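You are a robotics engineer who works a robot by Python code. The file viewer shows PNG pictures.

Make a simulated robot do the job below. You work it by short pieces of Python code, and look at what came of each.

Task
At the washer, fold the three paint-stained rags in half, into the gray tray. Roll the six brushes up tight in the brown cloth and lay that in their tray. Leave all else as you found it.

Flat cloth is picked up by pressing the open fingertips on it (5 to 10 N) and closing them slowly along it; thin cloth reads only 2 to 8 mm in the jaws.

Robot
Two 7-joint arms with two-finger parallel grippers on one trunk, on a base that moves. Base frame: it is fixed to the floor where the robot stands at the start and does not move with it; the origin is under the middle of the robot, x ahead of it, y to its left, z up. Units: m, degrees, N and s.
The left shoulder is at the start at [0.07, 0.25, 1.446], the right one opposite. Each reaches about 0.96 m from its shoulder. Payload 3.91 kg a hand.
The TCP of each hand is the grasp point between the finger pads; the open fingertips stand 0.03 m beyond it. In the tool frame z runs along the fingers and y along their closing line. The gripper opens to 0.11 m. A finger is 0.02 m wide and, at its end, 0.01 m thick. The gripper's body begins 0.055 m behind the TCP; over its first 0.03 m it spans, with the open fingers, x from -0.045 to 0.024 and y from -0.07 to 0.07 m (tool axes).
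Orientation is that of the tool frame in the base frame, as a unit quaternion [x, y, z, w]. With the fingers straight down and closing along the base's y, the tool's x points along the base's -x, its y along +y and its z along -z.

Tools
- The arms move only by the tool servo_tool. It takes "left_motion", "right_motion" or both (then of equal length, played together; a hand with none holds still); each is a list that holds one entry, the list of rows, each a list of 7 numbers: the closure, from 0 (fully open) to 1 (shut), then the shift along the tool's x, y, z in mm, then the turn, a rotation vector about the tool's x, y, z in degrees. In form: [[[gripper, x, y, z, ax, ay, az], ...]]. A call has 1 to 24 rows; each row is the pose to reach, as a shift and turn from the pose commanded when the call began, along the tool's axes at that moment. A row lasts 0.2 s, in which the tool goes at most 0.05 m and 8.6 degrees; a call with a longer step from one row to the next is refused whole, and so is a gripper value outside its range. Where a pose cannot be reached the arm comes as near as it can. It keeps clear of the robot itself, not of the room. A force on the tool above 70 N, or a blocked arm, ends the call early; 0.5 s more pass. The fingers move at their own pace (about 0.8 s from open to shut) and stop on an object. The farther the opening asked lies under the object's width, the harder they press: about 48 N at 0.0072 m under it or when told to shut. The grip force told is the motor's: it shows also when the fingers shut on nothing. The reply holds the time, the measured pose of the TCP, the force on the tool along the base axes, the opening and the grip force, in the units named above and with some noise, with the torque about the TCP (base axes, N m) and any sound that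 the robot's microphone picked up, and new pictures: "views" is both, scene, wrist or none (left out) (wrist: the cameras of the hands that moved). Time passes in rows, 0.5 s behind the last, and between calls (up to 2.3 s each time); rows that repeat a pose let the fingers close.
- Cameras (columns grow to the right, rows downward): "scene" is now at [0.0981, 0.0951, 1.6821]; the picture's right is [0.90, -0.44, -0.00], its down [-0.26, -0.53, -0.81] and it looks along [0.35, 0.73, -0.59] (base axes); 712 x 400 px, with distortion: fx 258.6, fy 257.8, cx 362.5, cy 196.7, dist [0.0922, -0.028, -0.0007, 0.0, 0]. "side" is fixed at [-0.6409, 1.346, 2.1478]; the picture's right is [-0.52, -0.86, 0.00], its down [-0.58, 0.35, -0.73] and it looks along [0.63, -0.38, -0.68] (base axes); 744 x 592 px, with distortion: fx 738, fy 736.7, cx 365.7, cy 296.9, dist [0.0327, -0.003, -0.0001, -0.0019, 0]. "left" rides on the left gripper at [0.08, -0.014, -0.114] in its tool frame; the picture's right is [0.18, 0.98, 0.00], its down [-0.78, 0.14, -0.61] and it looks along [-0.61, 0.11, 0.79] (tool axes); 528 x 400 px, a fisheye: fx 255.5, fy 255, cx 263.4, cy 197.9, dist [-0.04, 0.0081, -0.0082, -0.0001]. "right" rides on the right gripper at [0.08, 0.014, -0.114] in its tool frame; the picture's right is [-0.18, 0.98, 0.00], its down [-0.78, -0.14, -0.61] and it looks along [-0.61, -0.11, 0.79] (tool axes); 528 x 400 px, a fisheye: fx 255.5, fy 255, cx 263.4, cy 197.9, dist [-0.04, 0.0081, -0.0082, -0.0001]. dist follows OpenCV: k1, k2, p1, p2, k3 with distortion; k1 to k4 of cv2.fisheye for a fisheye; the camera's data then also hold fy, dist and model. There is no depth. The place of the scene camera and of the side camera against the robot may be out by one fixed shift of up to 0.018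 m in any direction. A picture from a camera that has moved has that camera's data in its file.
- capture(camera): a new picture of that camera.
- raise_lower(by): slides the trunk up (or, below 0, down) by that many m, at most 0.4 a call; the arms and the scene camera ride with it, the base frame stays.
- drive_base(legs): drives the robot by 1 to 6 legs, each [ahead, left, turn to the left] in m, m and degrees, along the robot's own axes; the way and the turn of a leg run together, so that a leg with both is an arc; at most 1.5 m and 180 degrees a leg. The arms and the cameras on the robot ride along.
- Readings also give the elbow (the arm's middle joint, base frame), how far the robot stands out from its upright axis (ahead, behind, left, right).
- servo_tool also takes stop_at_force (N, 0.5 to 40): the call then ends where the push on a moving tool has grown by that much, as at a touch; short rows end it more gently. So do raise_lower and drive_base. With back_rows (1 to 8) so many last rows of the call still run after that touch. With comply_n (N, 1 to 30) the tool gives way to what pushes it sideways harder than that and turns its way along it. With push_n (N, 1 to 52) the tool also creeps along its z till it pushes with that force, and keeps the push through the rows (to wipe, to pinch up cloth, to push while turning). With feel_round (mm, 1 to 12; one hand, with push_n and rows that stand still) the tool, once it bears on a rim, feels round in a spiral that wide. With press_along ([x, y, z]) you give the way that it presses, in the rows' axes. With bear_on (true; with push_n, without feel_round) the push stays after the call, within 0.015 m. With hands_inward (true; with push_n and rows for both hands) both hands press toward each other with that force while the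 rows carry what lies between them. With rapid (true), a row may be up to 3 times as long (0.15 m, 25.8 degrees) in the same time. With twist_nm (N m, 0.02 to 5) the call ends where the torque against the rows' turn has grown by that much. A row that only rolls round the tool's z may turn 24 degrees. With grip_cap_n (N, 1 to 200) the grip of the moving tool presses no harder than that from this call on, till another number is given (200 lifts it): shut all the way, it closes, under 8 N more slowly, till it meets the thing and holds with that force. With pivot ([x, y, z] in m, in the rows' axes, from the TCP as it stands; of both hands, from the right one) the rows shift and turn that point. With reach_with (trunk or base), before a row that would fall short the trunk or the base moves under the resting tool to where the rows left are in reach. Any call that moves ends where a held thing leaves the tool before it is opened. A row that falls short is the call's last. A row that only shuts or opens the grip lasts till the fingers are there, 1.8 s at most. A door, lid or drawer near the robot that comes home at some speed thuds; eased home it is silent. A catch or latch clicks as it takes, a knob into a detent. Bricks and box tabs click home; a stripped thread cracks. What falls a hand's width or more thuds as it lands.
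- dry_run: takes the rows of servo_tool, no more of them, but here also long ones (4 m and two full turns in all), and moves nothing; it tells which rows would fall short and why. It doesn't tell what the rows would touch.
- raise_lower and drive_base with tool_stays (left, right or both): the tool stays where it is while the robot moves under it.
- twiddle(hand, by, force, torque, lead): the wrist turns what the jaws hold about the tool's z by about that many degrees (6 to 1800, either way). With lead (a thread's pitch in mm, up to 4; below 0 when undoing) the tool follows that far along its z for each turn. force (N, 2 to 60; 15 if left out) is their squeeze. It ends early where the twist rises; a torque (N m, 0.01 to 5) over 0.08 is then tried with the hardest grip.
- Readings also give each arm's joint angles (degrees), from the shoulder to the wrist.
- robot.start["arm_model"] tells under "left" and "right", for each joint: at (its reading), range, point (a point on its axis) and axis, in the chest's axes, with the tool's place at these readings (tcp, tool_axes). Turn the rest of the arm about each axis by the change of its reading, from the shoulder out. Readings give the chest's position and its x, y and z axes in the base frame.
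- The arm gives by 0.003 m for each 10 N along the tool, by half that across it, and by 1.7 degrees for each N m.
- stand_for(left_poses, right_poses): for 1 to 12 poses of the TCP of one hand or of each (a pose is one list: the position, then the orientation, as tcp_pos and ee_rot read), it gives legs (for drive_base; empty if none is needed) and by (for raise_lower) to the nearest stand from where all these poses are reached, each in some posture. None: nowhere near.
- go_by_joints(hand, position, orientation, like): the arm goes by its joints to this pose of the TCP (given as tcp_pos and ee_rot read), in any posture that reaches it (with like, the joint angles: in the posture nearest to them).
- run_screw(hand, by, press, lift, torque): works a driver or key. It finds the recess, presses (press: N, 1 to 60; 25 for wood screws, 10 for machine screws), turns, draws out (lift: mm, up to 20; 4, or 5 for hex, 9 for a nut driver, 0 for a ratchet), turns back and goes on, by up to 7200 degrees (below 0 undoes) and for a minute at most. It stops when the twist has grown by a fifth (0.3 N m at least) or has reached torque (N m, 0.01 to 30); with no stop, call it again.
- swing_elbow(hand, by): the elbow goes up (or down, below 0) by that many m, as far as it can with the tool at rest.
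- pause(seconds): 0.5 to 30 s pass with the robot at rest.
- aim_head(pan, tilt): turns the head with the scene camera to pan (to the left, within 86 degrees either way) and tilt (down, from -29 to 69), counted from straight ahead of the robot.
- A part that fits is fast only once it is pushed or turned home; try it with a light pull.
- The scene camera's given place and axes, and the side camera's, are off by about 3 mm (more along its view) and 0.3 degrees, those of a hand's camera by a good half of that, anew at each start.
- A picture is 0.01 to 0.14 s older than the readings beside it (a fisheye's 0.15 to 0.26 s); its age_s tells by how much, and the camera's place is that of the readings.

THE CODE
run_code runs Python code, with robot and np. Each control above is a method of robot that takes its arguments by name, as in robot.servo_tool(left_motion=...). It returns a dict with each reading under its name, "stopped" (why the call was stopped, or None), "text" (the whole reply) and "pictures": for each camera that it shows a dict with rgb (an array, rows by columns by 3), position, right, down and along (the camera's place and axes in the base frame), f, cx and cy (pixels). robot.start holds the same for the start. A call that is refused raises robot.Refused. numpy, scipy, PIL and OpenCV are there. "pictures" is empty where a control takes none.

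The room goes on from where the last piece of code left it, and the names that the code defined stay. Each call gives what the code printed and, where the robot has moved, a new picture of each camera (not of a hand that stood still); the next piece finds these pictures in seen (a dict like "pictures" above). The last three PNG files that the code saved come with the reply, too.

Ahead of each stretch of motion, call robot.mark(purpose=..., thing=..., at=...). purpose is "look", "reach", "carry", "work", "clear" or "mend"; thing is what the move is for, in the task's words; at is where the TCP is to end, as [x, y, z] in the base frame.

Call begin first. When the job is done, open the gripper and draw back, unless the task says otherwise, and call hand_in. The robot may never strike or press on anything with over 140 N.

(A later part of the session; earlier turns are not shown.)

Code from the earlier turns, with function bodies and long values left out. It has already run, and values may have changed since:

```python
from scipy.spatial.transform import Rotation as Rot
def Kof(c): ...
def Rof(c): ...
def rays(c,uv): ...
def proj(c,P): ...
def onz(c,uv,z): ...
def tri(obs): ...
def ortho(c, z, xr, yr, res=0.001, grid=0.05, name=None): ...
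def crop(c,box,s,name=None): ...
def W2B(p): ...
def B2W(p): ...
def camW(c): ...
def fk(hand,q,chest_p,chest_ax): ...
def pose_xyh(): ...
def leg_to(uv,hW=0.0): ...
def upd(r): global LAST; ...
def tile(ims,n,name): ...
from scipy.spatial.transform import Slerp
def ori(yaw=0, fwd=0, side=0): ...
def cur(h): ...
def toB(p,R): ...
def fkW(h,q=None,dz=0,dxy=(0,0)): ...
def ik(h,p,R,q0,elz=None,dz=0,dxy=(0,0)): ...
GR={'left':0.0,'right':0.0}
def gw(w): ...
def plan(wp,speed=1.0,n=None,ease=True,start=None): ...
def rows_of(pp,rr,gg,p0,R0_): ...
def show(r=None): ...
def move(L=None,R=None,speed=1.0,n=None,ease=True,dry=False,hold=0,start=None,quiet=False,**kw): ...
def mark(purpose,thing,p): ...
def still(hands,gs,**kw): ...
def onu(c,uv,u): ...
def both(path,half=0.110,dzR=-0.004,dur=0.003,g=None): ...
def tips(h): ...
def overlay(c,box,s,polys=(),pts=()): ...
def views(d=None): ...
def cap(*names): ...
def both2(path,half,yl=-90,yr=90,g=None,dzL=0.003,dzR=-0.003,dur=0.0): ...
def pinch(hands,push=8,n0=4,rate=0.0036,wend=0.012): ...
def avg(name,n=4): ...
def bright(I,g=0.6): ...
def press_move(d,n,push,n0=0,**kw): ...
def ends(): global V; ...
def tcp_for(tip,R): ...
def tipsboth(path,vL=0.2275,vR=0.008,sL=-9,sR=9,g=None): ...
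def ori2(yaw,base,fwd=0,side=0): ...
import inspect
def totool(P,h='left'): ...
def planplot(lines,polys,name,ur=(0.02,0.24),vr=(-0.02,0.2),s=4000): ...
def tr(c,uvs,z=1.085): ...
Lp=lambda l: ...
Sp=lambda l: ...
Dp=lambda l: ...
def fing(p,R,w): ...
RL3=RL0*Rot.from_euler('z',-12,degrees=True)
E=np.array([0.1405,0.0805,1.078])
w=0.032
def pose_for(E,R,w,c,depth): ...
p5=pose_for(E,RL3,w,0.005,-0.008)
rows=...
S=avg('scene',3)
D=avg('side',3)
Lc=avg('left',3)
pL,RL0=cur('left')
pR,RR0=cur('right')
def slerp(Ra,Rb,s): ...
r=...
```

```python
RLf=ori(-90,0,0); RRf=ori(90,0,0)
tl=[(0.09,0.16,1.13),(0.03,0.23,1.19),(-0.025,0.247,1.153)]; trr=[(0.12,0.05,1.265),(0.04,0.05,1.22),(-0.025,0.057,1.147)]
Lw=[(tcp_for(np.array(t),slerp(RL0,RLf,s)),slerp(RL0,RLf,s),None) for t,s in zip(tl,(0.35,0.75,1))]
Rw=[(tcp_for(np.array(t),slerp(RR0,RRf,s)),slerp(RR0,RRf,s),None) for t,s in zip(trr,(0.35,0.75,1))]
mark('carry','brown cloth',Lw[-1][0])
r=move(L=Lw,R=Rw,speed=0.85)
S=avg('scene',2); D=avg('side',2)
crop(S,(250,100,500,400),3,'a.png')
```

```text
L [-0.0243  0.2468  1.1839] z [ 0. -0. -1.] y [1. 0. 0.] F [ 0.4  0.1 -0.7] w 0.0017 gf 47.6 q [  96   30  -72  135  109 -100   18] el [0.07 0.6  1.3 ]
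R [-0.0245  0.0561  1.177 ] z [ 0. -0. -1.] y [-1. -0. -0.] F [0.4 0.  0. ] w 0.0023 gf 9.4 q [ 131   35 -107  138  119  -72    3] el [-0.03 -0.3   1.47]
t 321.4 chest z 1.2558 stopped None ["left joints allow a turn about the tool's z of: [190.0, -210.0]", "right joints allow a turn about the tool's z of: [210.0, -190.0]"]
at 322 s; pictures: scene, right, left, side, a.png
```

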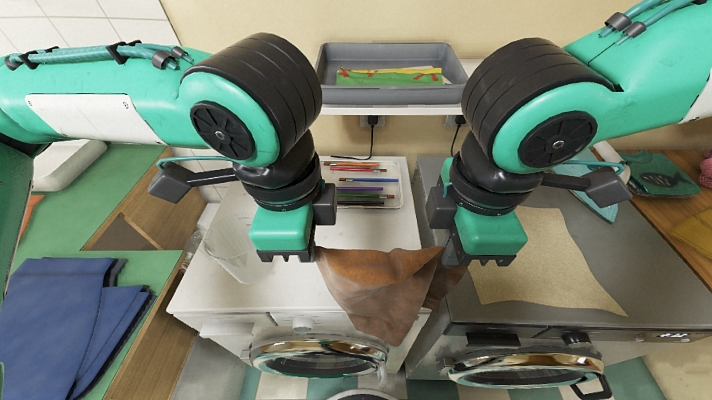

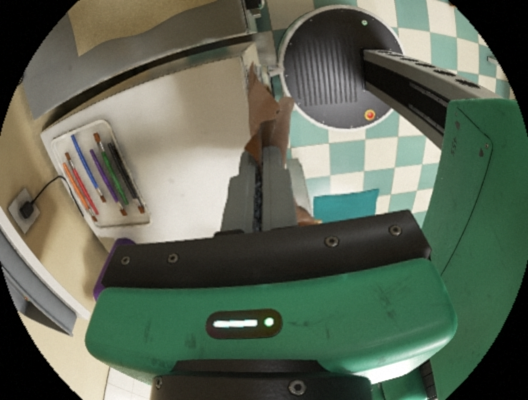

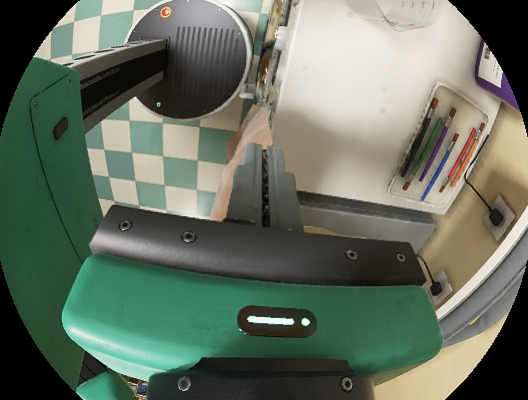

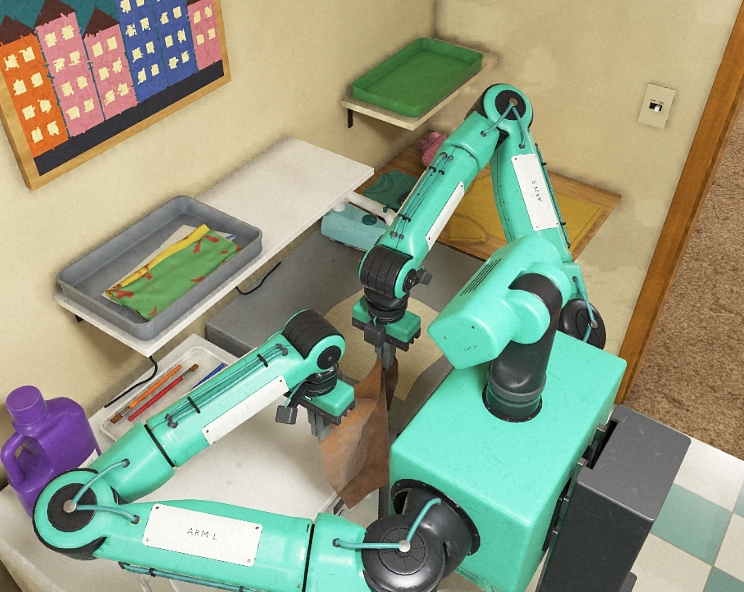

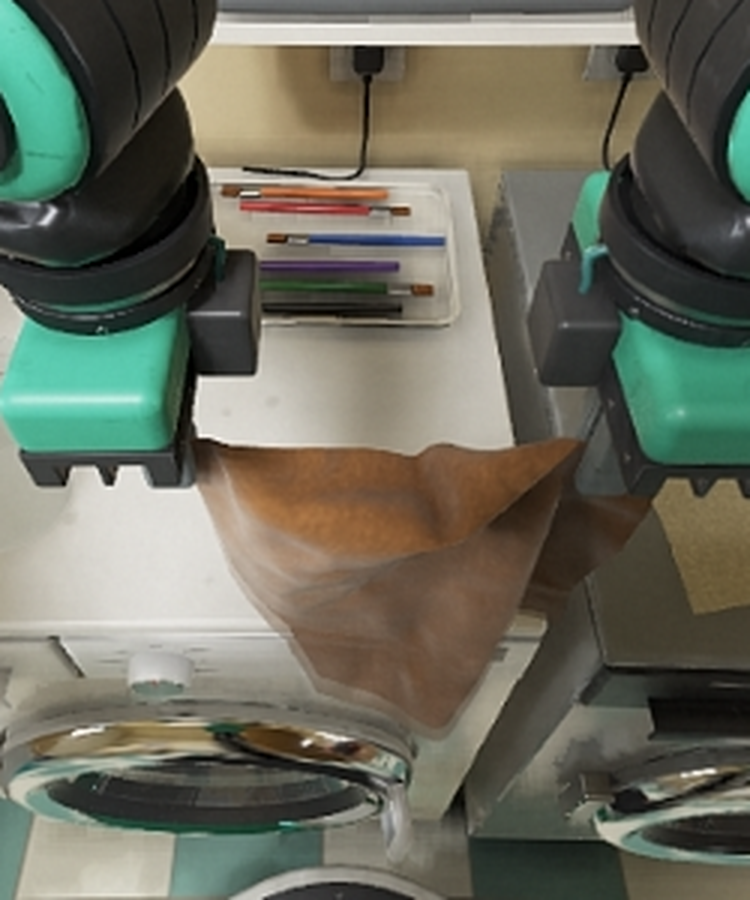

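```python
pL,RL0=cur('left'); pR,RR0=cur('right')
mark('work','brown cloth',pL+np.array([0,0.015,0]))
r=move(L=[(pL+np.array([0,0.016,0]),RL0,None)],R=[(pR+np.array([0,-0.004,0]),RR0,None)],n=4,ease=False,stop_at_force=2.0)
S=avg('scene',3); D=avg('side',3)
crop(S,(280,200,500,380),4,'a.png'); crop(D,(290,320,420,530),4,'b.png')
```

```text
L [-0.0244  0.2638  1.1831] z [ 0. -0. -1.] y [1. 0. 0.] F [ 0.1 -0.4 -0.7] w 0.0017 gf 47.4 q [  96   33  -72  137  109 -101   17] el [0.06 0.62 1.3 ]
R [-0.0255  0.0528  1.1773] z [ 0. -0. -1.] y [-1. -0. -0.] F [ 0.3  0.1 -0.1] w 0.0023 gf 9.5 q [ 131   36 -107  138  119  -72    3] el [-0.03 -0.3   1.47]
t 323.9 chest z 1.2558 stopped None ["left joints allow a turn about the tool's z of: [190.0, -210.0]", "right joints allow a turn about the tool's z of: [210.0, -190.0]"]
at 324 s; pictures: scene, right, left, side, a.png, b.png
```

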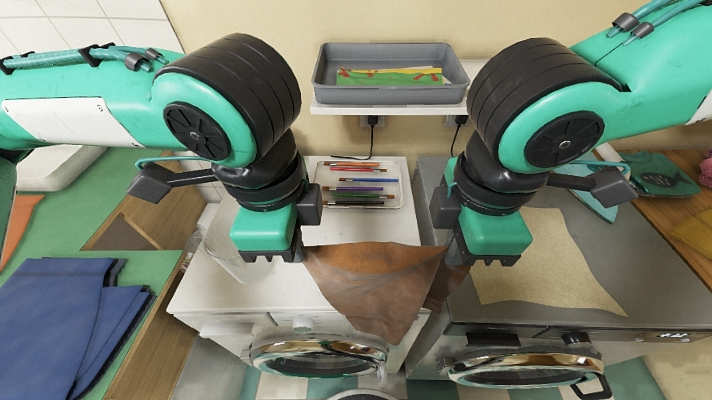

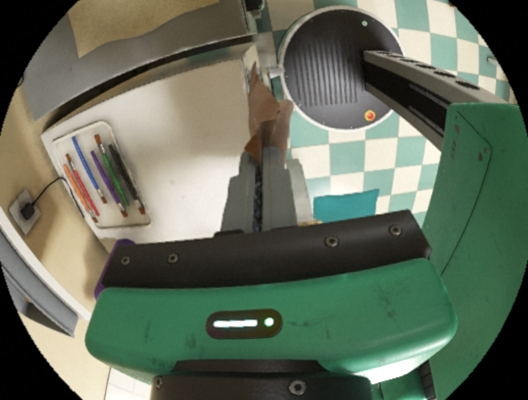

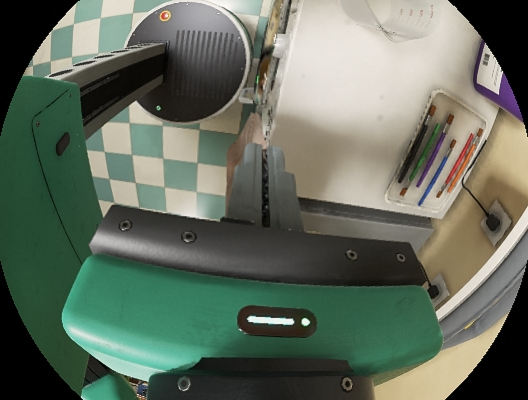

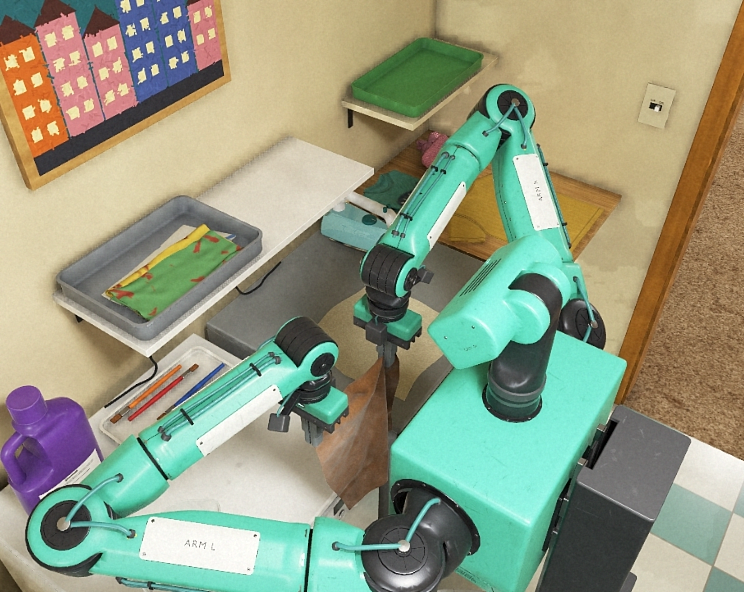

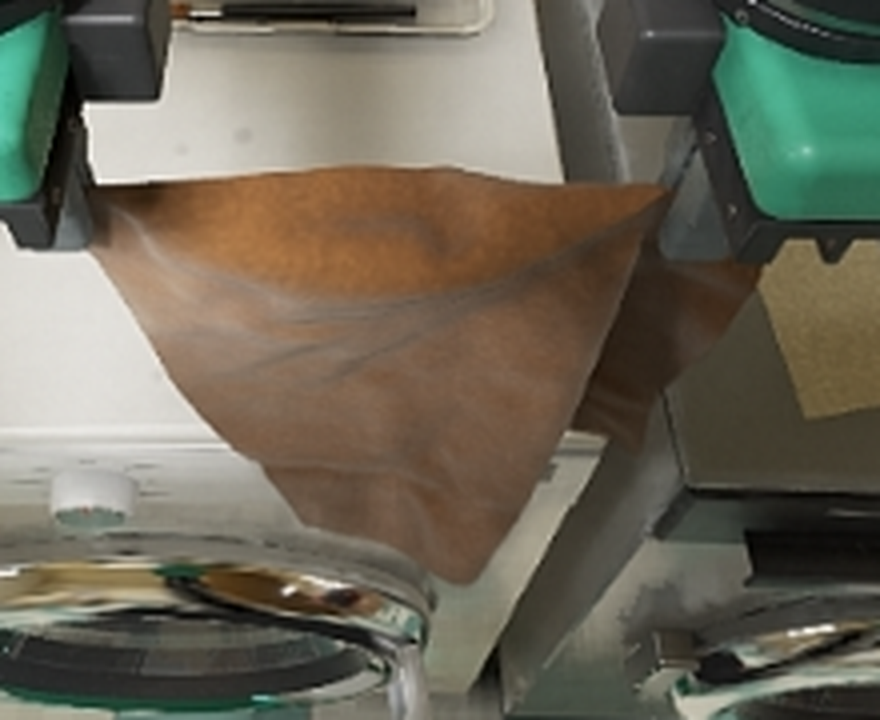

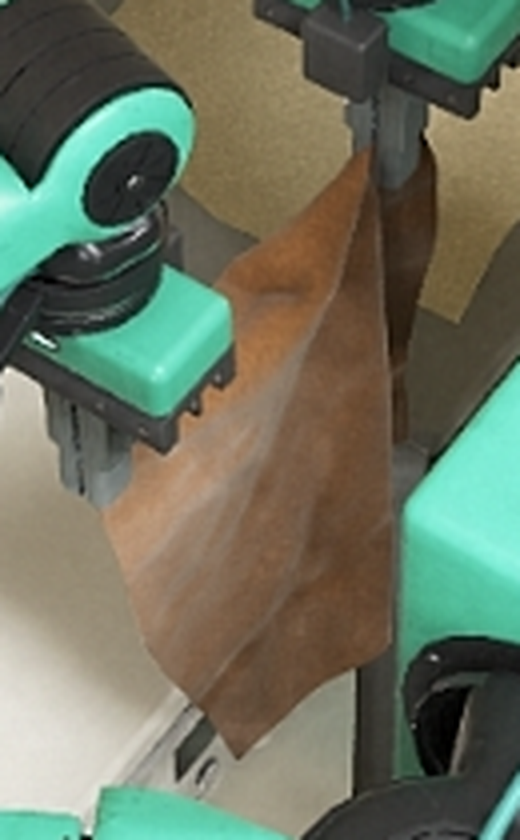

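```python
Lc=avg('left',3); Rc=avg('right',3)
for nm,o in [('D',[(S,(356.3,331.8)),(D,(349.3,509.5))]),('lobe',[(S,(397.5,346)),(D,(386.5,482))]),('topR',[(S,(447,246.5)),(D,(382.5,357))]),('sideL',[(S,(323,295)),(D,(327,482))])]:
    P,e=tri(o); print(nm,P,e)
bright(crop(Rc,(200,40,340,240),5),0.75).save('a.png'); bright(crop(Lc,(190,70,330,240),5),0.9).save('b.png'); bright(crop(S,(400,220,490,330),8),0.7).save('c.png')
```

```text
D [-0.0372  0.189   0.8463] [0.0029, 0.0029]
lobe [-0.0676  0.1038  0.8621] [0.0023, 0.0023]
topR [-0.0224  0.0632  1.1701] [0.0001, 0.0001]
sideL [-0.0263  0.2449  1.0088] [0.0019, 0.0019]
at 324 s; pictures: a.png, b.png, c.png
```

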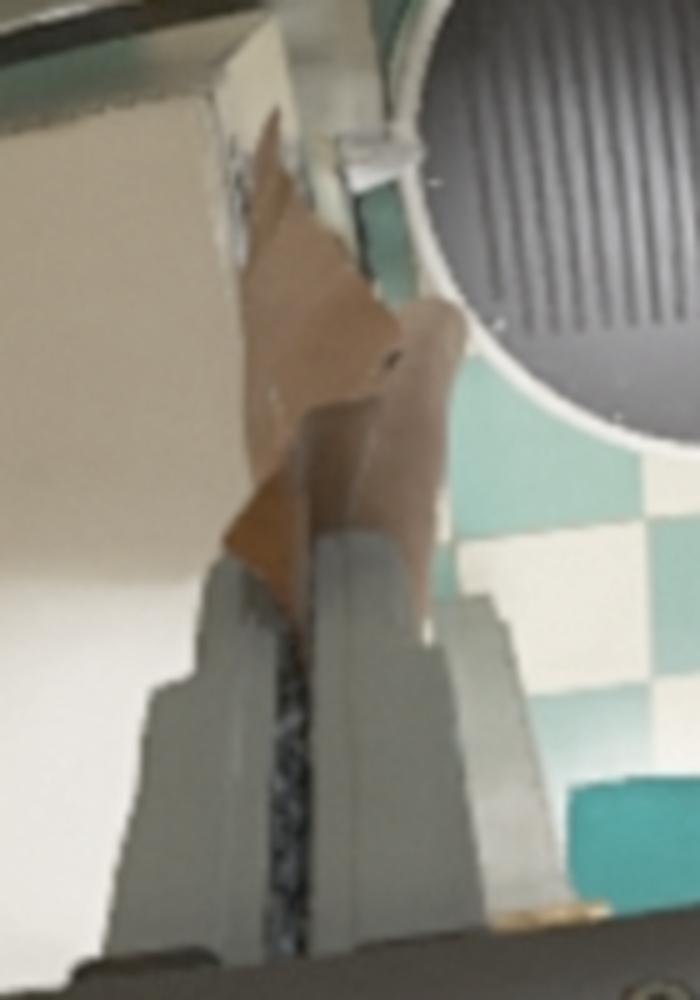

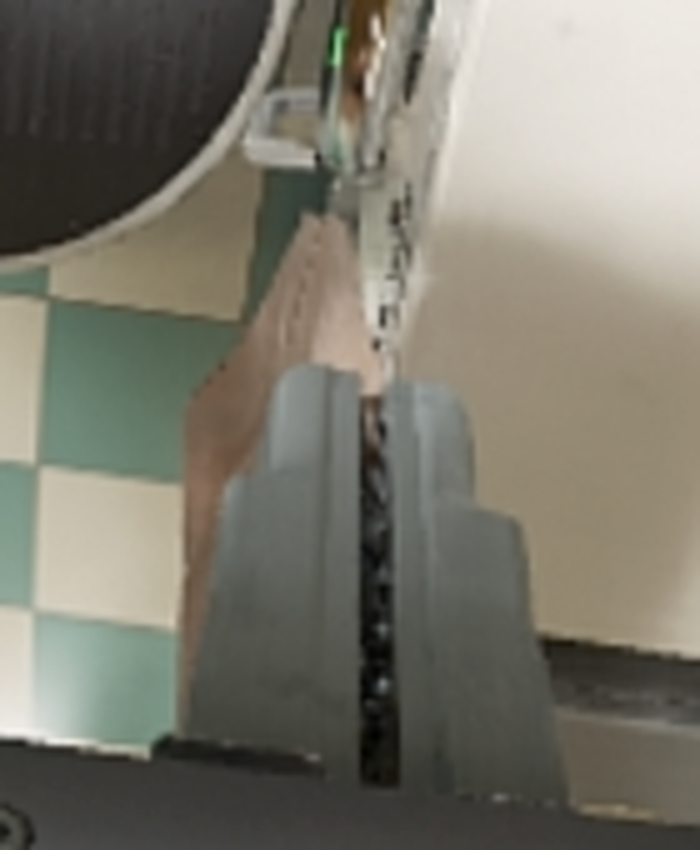

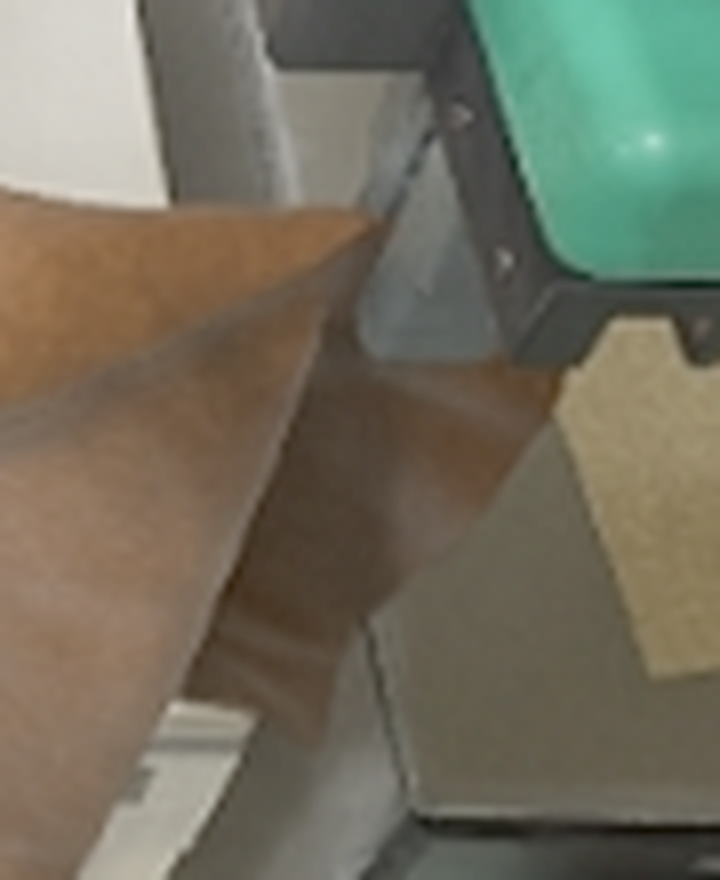

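```python
pL,RL0=cur('left'); pR,RR0=cur('right')
tL=pL+RL0.apply([0,0,0.02]); tR=pR+RR0.apply([0,0,0.015])
RL1=ori(-90,0,0); RR1=ori(90,0,-10)
pL1=tL+np.array([0,0.022,0])-RL1.apply([0,0,0.02]); pR1=tR+np.array([0,-0.003,0])-RR1.apply([0,0,0.015])
mark('work','brown cloth',pL1)
r=move(L=[(pL1,RL1,None)],R=[(pR1,RR1,None)],n=5,ease=False,stop_at_force=2.0)
S=avg('scene',3); D=avg('side',3)
crop(S,(270,200,500,380),4,'a.png'); crop(D,(290,320,420,530),4,'b.png')
```

```text
L [-0.0243  0.2837  1.1833] z [ 0. -0. -1.] y [ 1. -0.  0.] F [ 0.4 -1.8 -1.2] w 0.0017 gf 47.9 q [  97   37  -72  138  110 -100   14] el [0.04 0.64 1.3 ]
R [-0.0246  0.0528  1.1768] z [-0.   -0.17 -0.99] y [-1.  0.  0.] F [0.5 1.3 0.2] w 0.0023 gf 10.5 q [ 132   29 -109  136  120  -78    5] el [-0.02 -0.26  1.49]
t 326.2 chest z 1.2568 stopped stopped in row 5 (right hand): the force on the tool changed by as much as was asked; the commanded pose now lies on the row's line, as far along as the tool got ["left joints allow a turn about the tool's z of: [190.0, -210.0]", "right joints allow a turn about the tool's z of: [210.0, -190.0]", "stopped in row 5 (right hand): the force on the tool changed by as much as was asked; the commanded pose now lies on the row's line, as far along as the tool got"]
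at 327 s; pictures: scene, right, left, side, a.png, b.png
```

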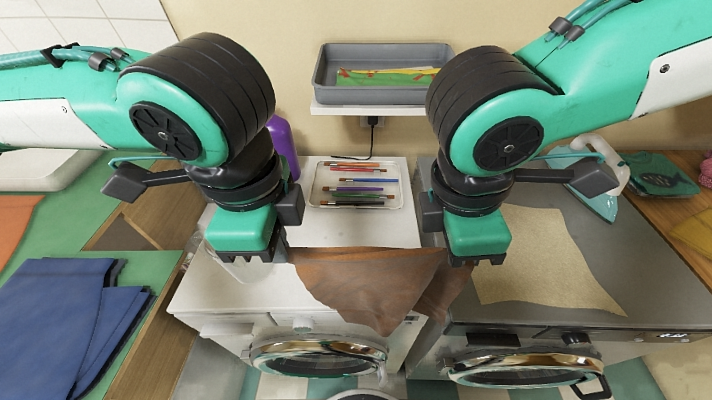

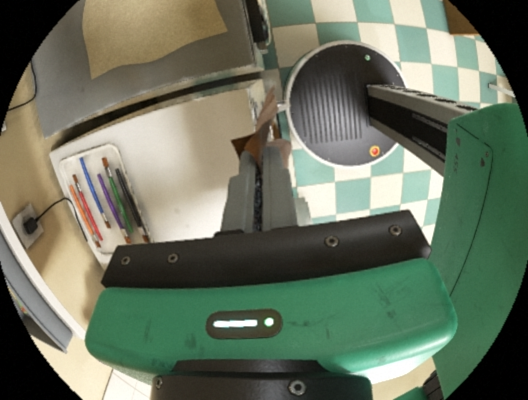

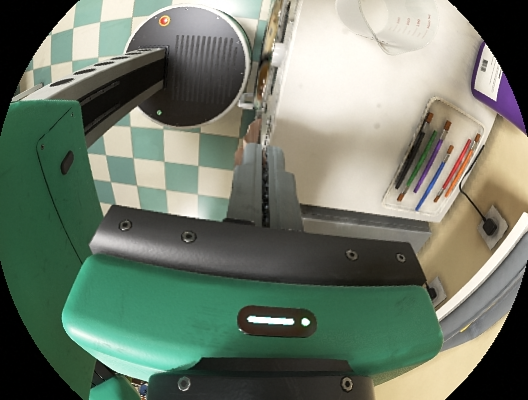

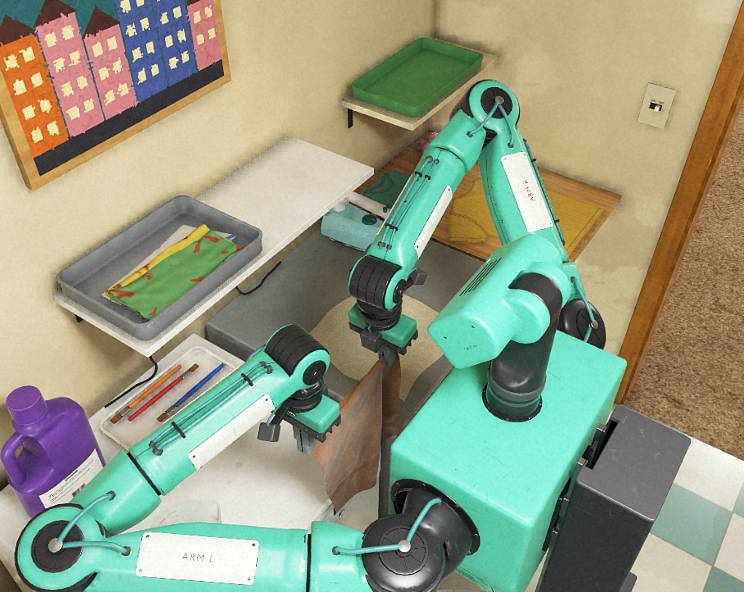

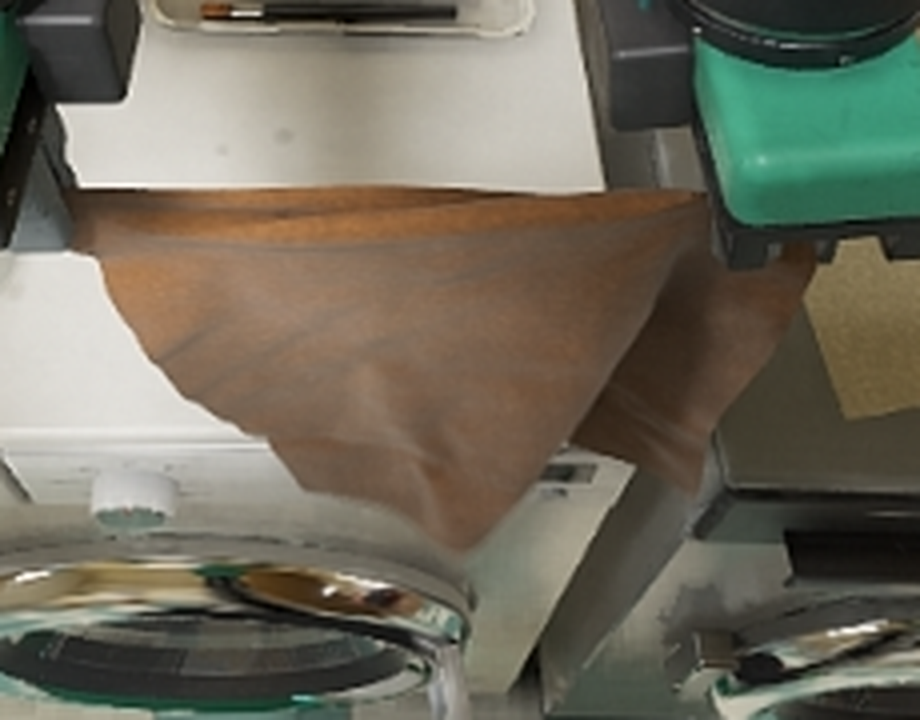

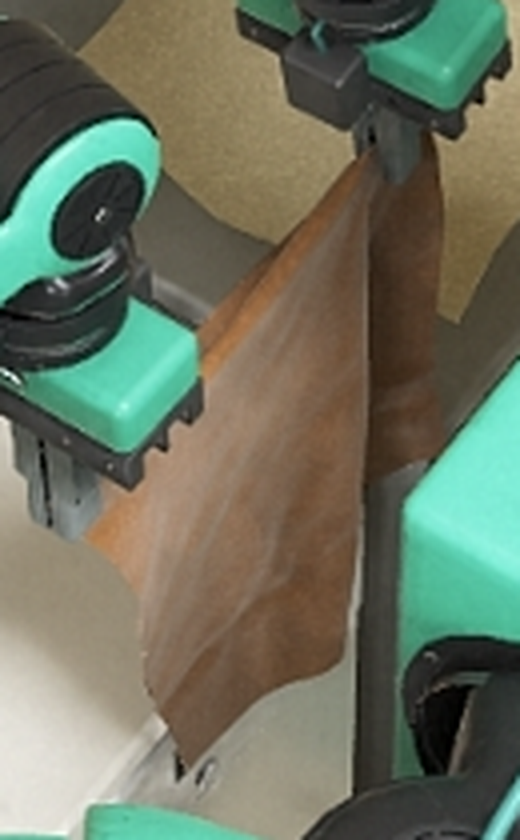

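```python
pL,RL0=cur('left'); pR,RR0=cur('right')
pL1=np.array([-0.022,0.285,1.135]); pR1=np.array([-0.022,0.057,1.094])
mark('carry','brown cloth',pL1)
a=dict(L=[(pL1,RL0,None)],R=[(pR1,RR0,None)],n=5)
r=move(dry=True,**a)
if 'every row' in r['text']: r=move(hold=1,**a)
S=avg('scene',3); D=avg('side',3)
crop(S,(270,200,500,380),4,'a.png'); crop(D,(290,340,420,560),4,'b.png')
```

```text
5 rows: every row is in reach
L [-0.0225  0.2856  1.1349] z [ 0.  0. -1.] y [ 1. -0.  0.] F [ 0.5 -3.4 -1.5] w 0.0017 gf 47.9 q [ 91  38 -77 140 102 -98  13] el [0.04 0.65 1.27]
R [-0.0227  0.0573  1.0945] z [-0.   -0.17 -0.99] y [-1.  0.  0.] F [0.3 3.1 1.3] w 0.0023 gf 9.6 q [ 124   24 -116  138  107  -71   12] el [ 0.03 -0.23  1.46]
t 328.1 chest z 1.2573 stopped None ["left joints allow a turn about the tool's z of: [180.0, -160.0]", "right joints allow a turn about the tool's z of: [200.0, -190.0]"]
at 328 s; pictures: scene, right, left, side, a.png, b.png
```

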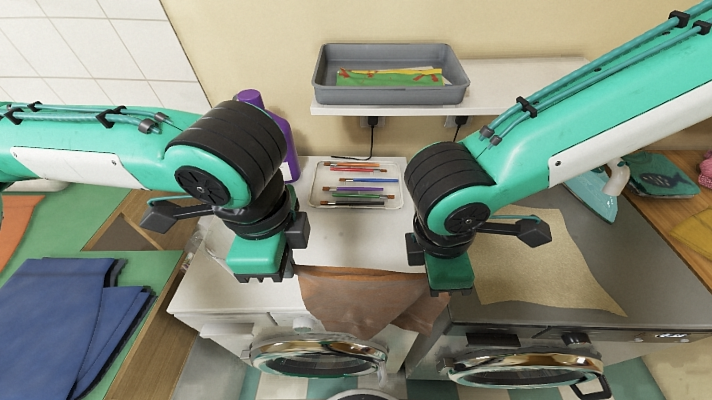

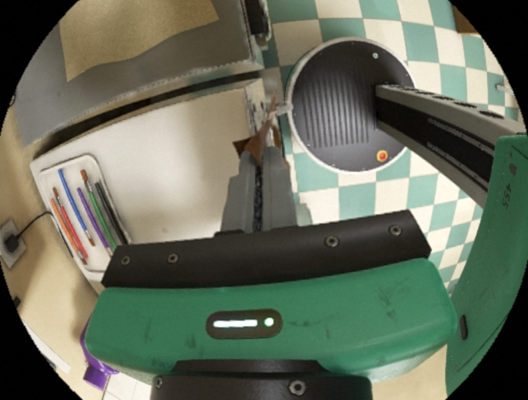

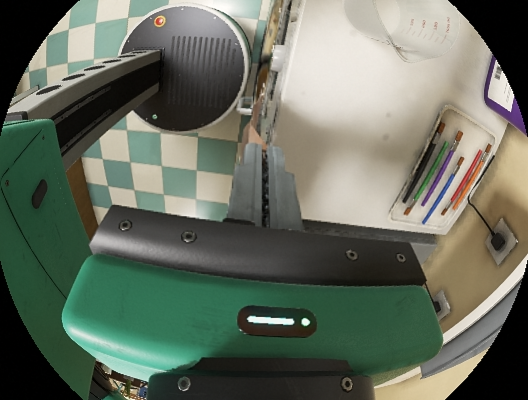

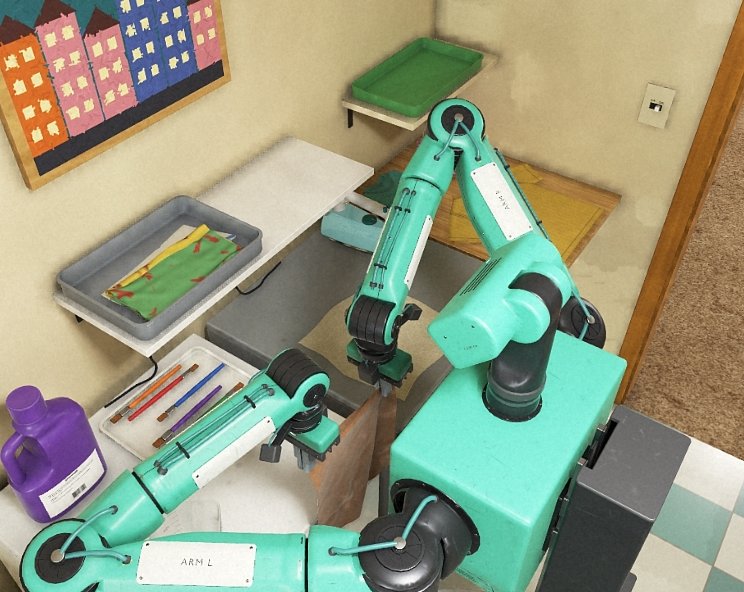

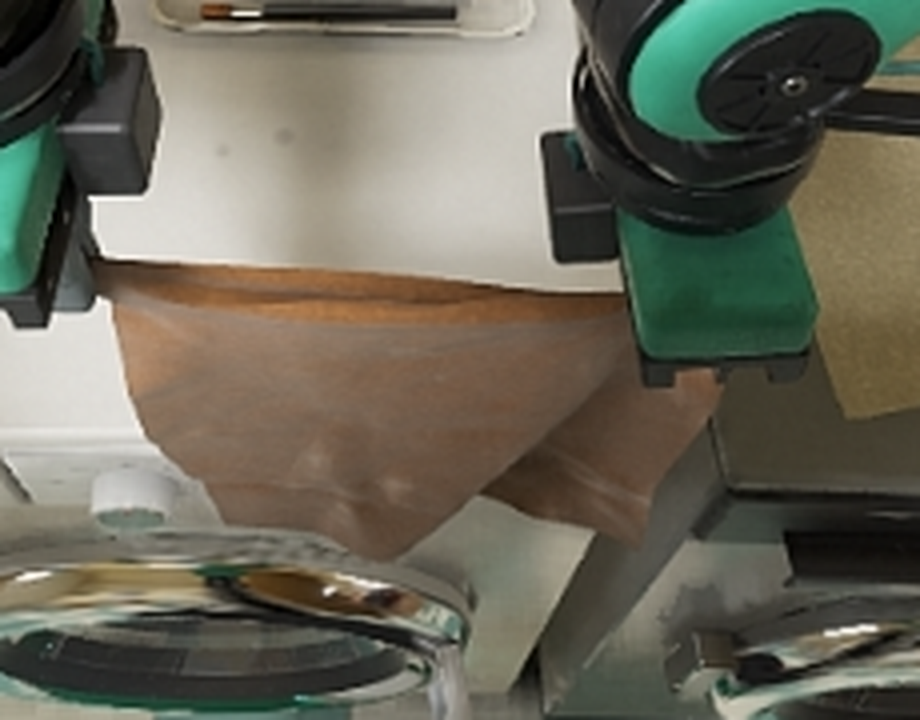

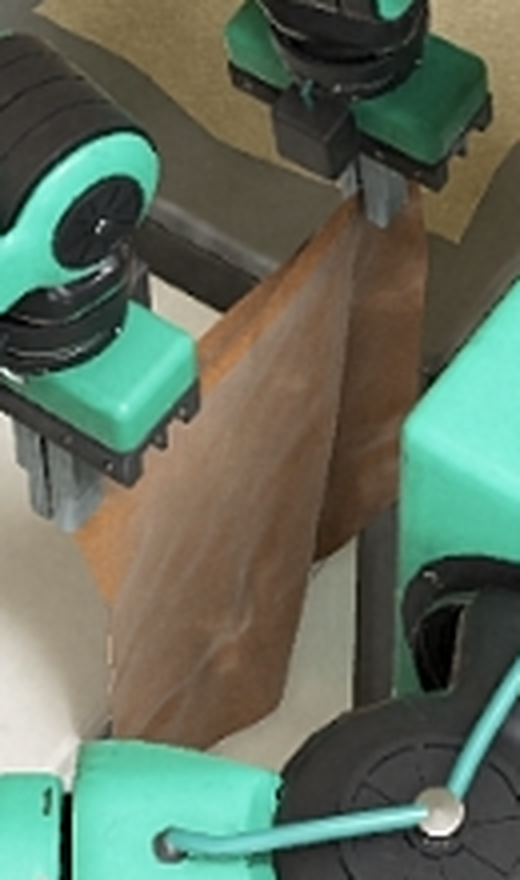

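```python
edge=np.array([0.01,0.853])
path=[(-0.012,1.04,-6),(0.08,1.02,-4),(0.17,0.97,0),(0.235,0.905,0),(0.262,0.866,0)]
Lw=[];Rw=[]
for k,(u,z,f) in enumerate(path):
    d=edge-np.array([u,z]); d/=np.linalg.norm(d); ur,zr=np.array([u,z])+0.035*d
    s=min(1,k/3)
    Rl=ori(-90,f,0); Rr=ori(90+12*s,f,-10*(1-s))
    Lw.append((tcp_for((u,0.284,z),Rl),Rl,None)); Rw.append((tcp_for((ur,0.0575-0.005*(1-s),zr-0.006),Rr),Rr,None))
for a,b in zip(Lw,Rw): print(a[0].round(3),b[0].round(3),np.linalg.norm(a[0]-b[0]).round(4))
mark('carry','brown cloth',Lw[-1][0])
r=move(L=Lw,R=Rw,speed=0.75,dry=True)
if 'every row' in r['text']: r=move(L=Lw,R=Rw,speed=0.75)
S=avg('scene',3); D=avg('side',3)
crop(S,(260,150,480,360),4,'a.png')
```

```text
[-0.009  0.284  1.07 ] [-0.005  0.058  1.029] 0.23
[0.082 0.284 1.05 ] [0.069 0.058 1.011] 0.23
[0.17  0.284 1.   ] [0.142 0.058 0.973] 0.2297
[0.235 0.284 0.935] [0.201 0.058 0.921] 0.2295
[0.262 0.284 0.896] [0.227 0.058 0.888] 0.2293
14 rows: every row is in reach
L [0.2627 0.2842 0.8953] z [-0.  0. -1.] y [ 1.  0. -0.] F [ 0.4  0.1 -0.7] w 0.0017 gf 48.3 q [ 73  28 -90  87  75 -81 -30] el [0.06 0.59 1.15]
R [0.2277 0.0561 0.8882] z [-0.   -0.01 -1.  ] y [-0.98 -0.21  0.  ] F [0.3 0.2 0.1] w 0.0023 gf 9.5 q [  96   22 -126   93   94  -57  -34] el [ 0.09 -0.22  1.28]
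t 332.1 chest z 1.2569 stopped None ["left joints allow a turn about the tool's z of: [140.0, -210.0]", "right joints allow a turn about the tool's z of: [210.0, -130.0]"]
at 332 s; pictures: scene, right, left, side, a.png
```

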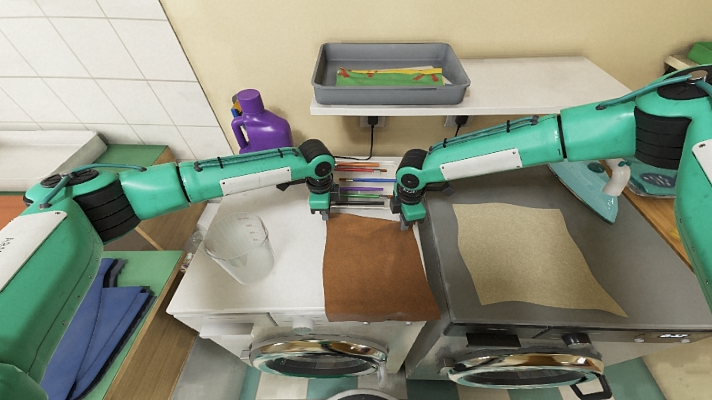

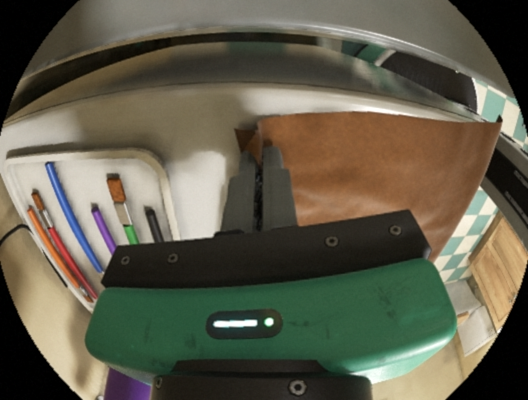

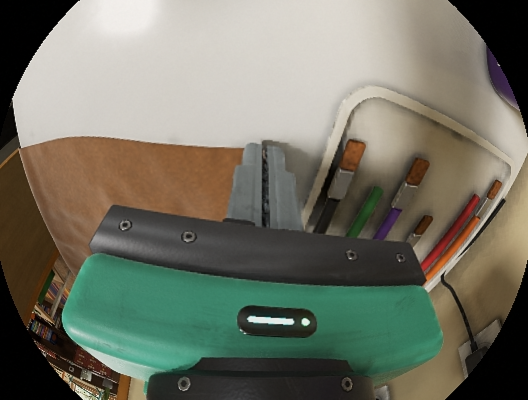

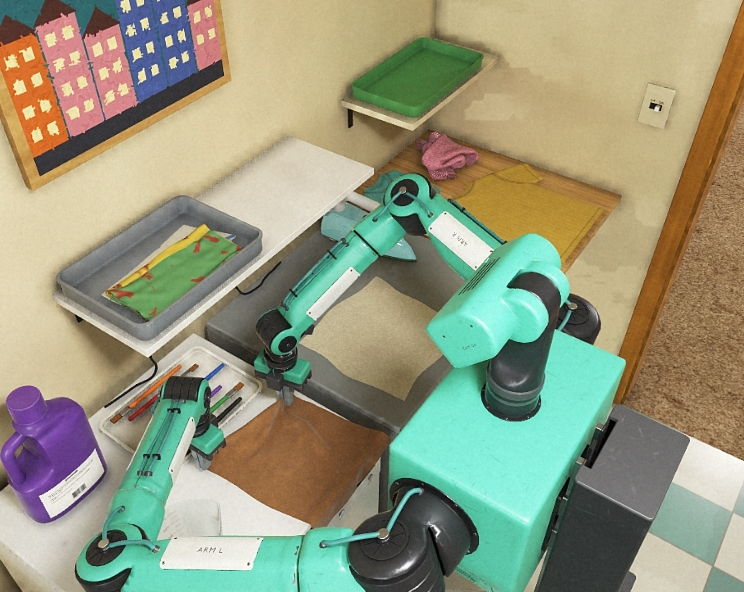

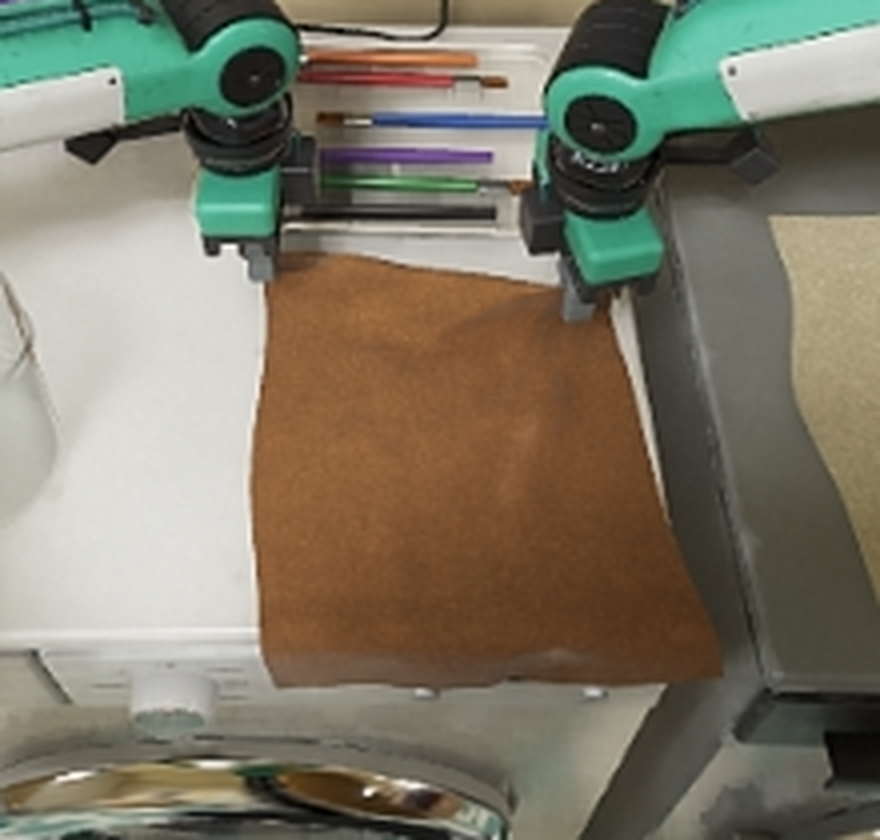

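```python
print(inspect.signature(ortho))
S=avg('scene',5); D=avg('side',4); Lc=avg('left',4); Rc=avg('right',4)
ortho(S,0.856,(-0.08,0.56),(-0.06,0.40),0.0006,0.05,'a.png')
ortho(Lc,0.861,(0.2,0.54),(0.1,0.38),0.0004,0.02,'b.png')
ortho(Rc,0.855,(0.15,0.54),(-0.02,0.26),0.0004,0.02,'c.png')
```

```text
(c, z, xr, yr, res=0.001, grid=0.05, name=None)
at 332 s; pictures: a.png, b.png, c.png
```

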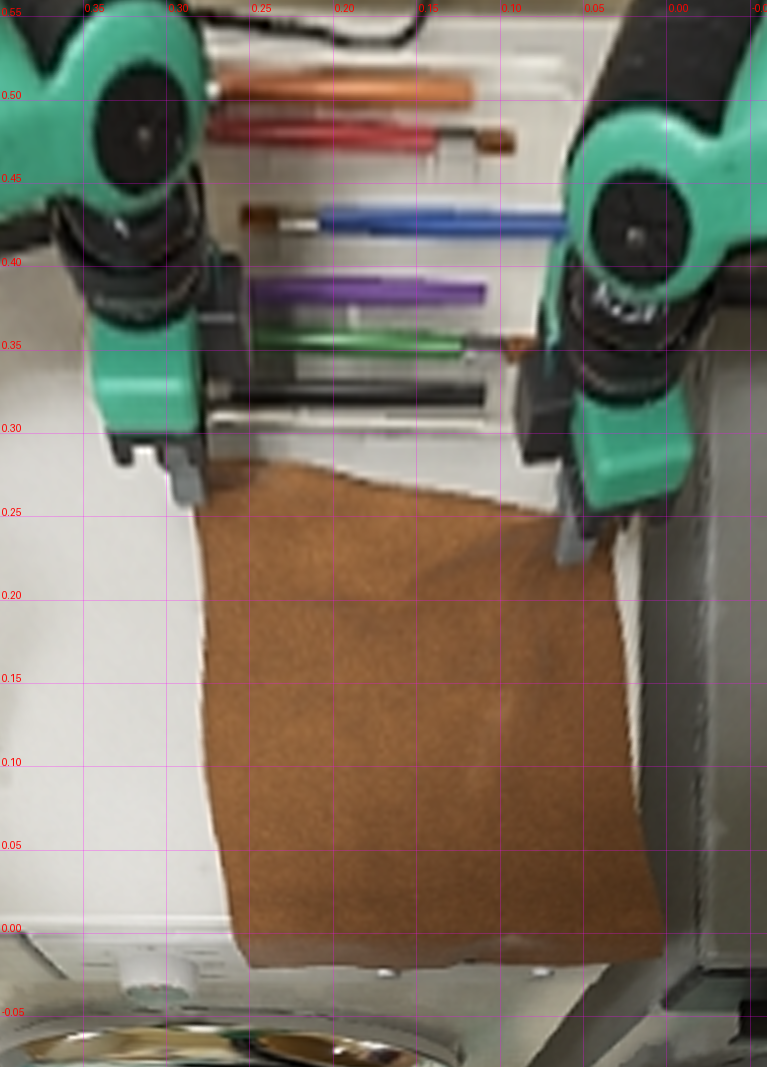

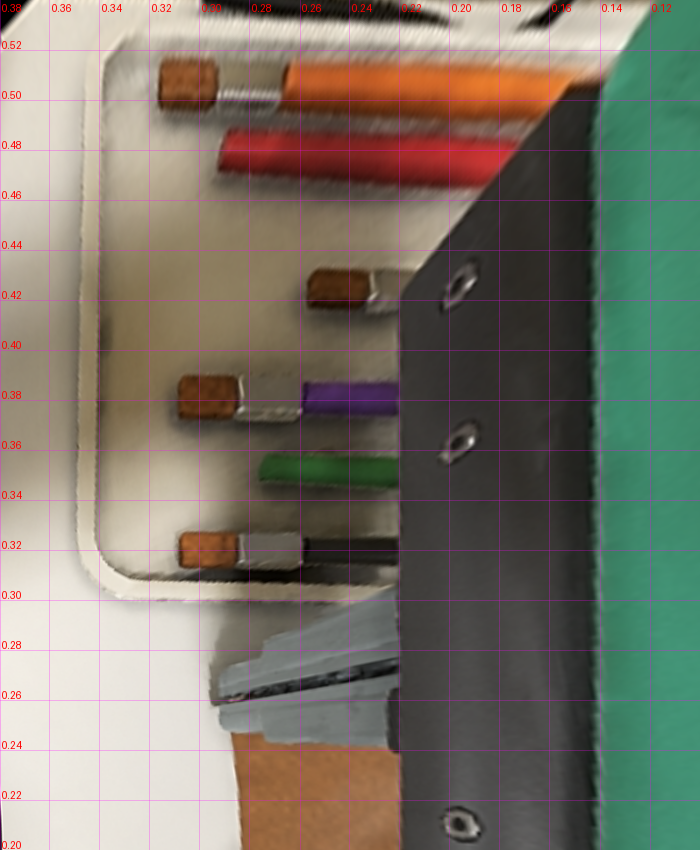

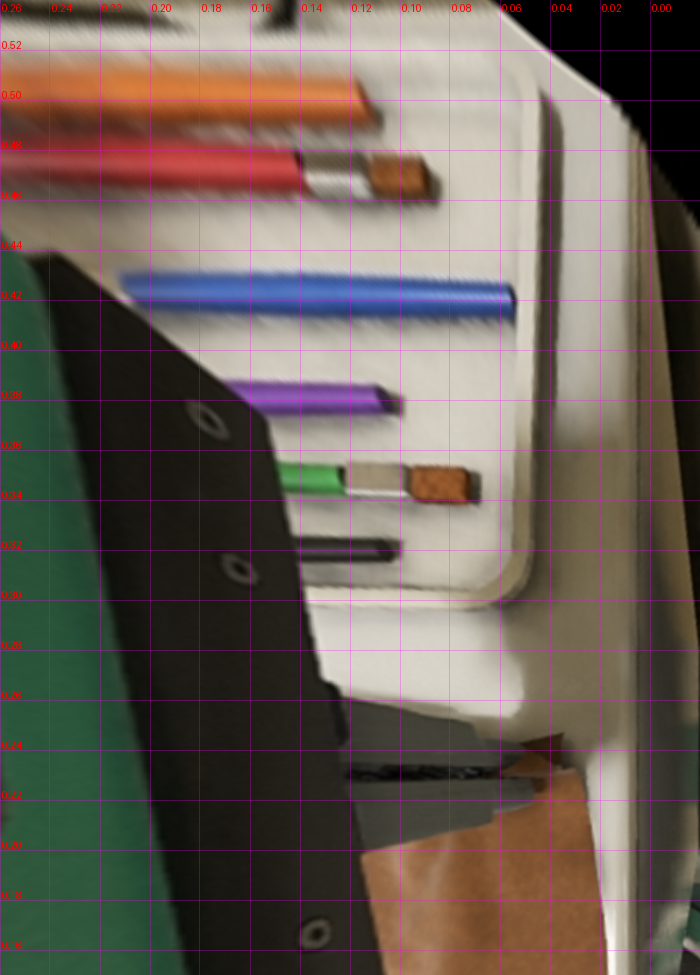

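```python
a=crop(S,(290,95,420,215),7); b=crop(D,(90,320,280,480),5); 
tile([a,b],2,'a.png')
bright(crop(Rc,(0,120,180,330),5),0.8).save('b.png'); bright(crop(Lc,(400,120,528,330),5),0.7).save('c.png')
print(robot.start['text'][:1500])
```

```text
time_s: 0.0
left_tcp_pos: [0.3513, 0.4616, 1.3496]
left_ee_rot: [0.001, 1.0, 0.004, 0.001]
left_wrist_force: [0.0, 0.0, 0.0]
left_wrist_torque: [0.0, 0.0, 0.0]
left_grip_width: 0.1099
left_grip_force: 0.1
left_joint angles: [25.9, 114.1, -21.7, 130.5, 109.8, -80.9, 29.0]
left_elbow: [0.019, 0.6181, 1.594]
right_tcp_pos: [0.3482, 0.0299, 1.4212]
right_ee_rot: [0.003, 1.0, -0.004, -0.001]
right_wrist_force: [0.0, 0.0, 0.0]
right_wrist_torque: [0.0, 0.0, 0.0]
right_grip_width: 0.1099
right_grip_force: 0.1
right_joint angles: [152.3, 7.4, -118.0, 119.1, -33.3, 58.3, -102.2]
right_elbow: [0.264, -0.2841, 1.7942]
trunk travel left (down, up): [-0.881, 0.059]
robot x, y, heading: [-0.0, 0.0008, 0.1]
stands out: [0.4, 0.29, 0.71, 0.36]
chest position: [0.003, 0.0025, 1.4453]
chest axes: [[1.0, 0.0, -0.0021], [0.0, 1.0, -0.0018], [0.0021, 0.0018, 1.0]]
head pan, tilt: [64.2, 35.7]
at 332 s; pictures: a.png, b.png, c.png
```

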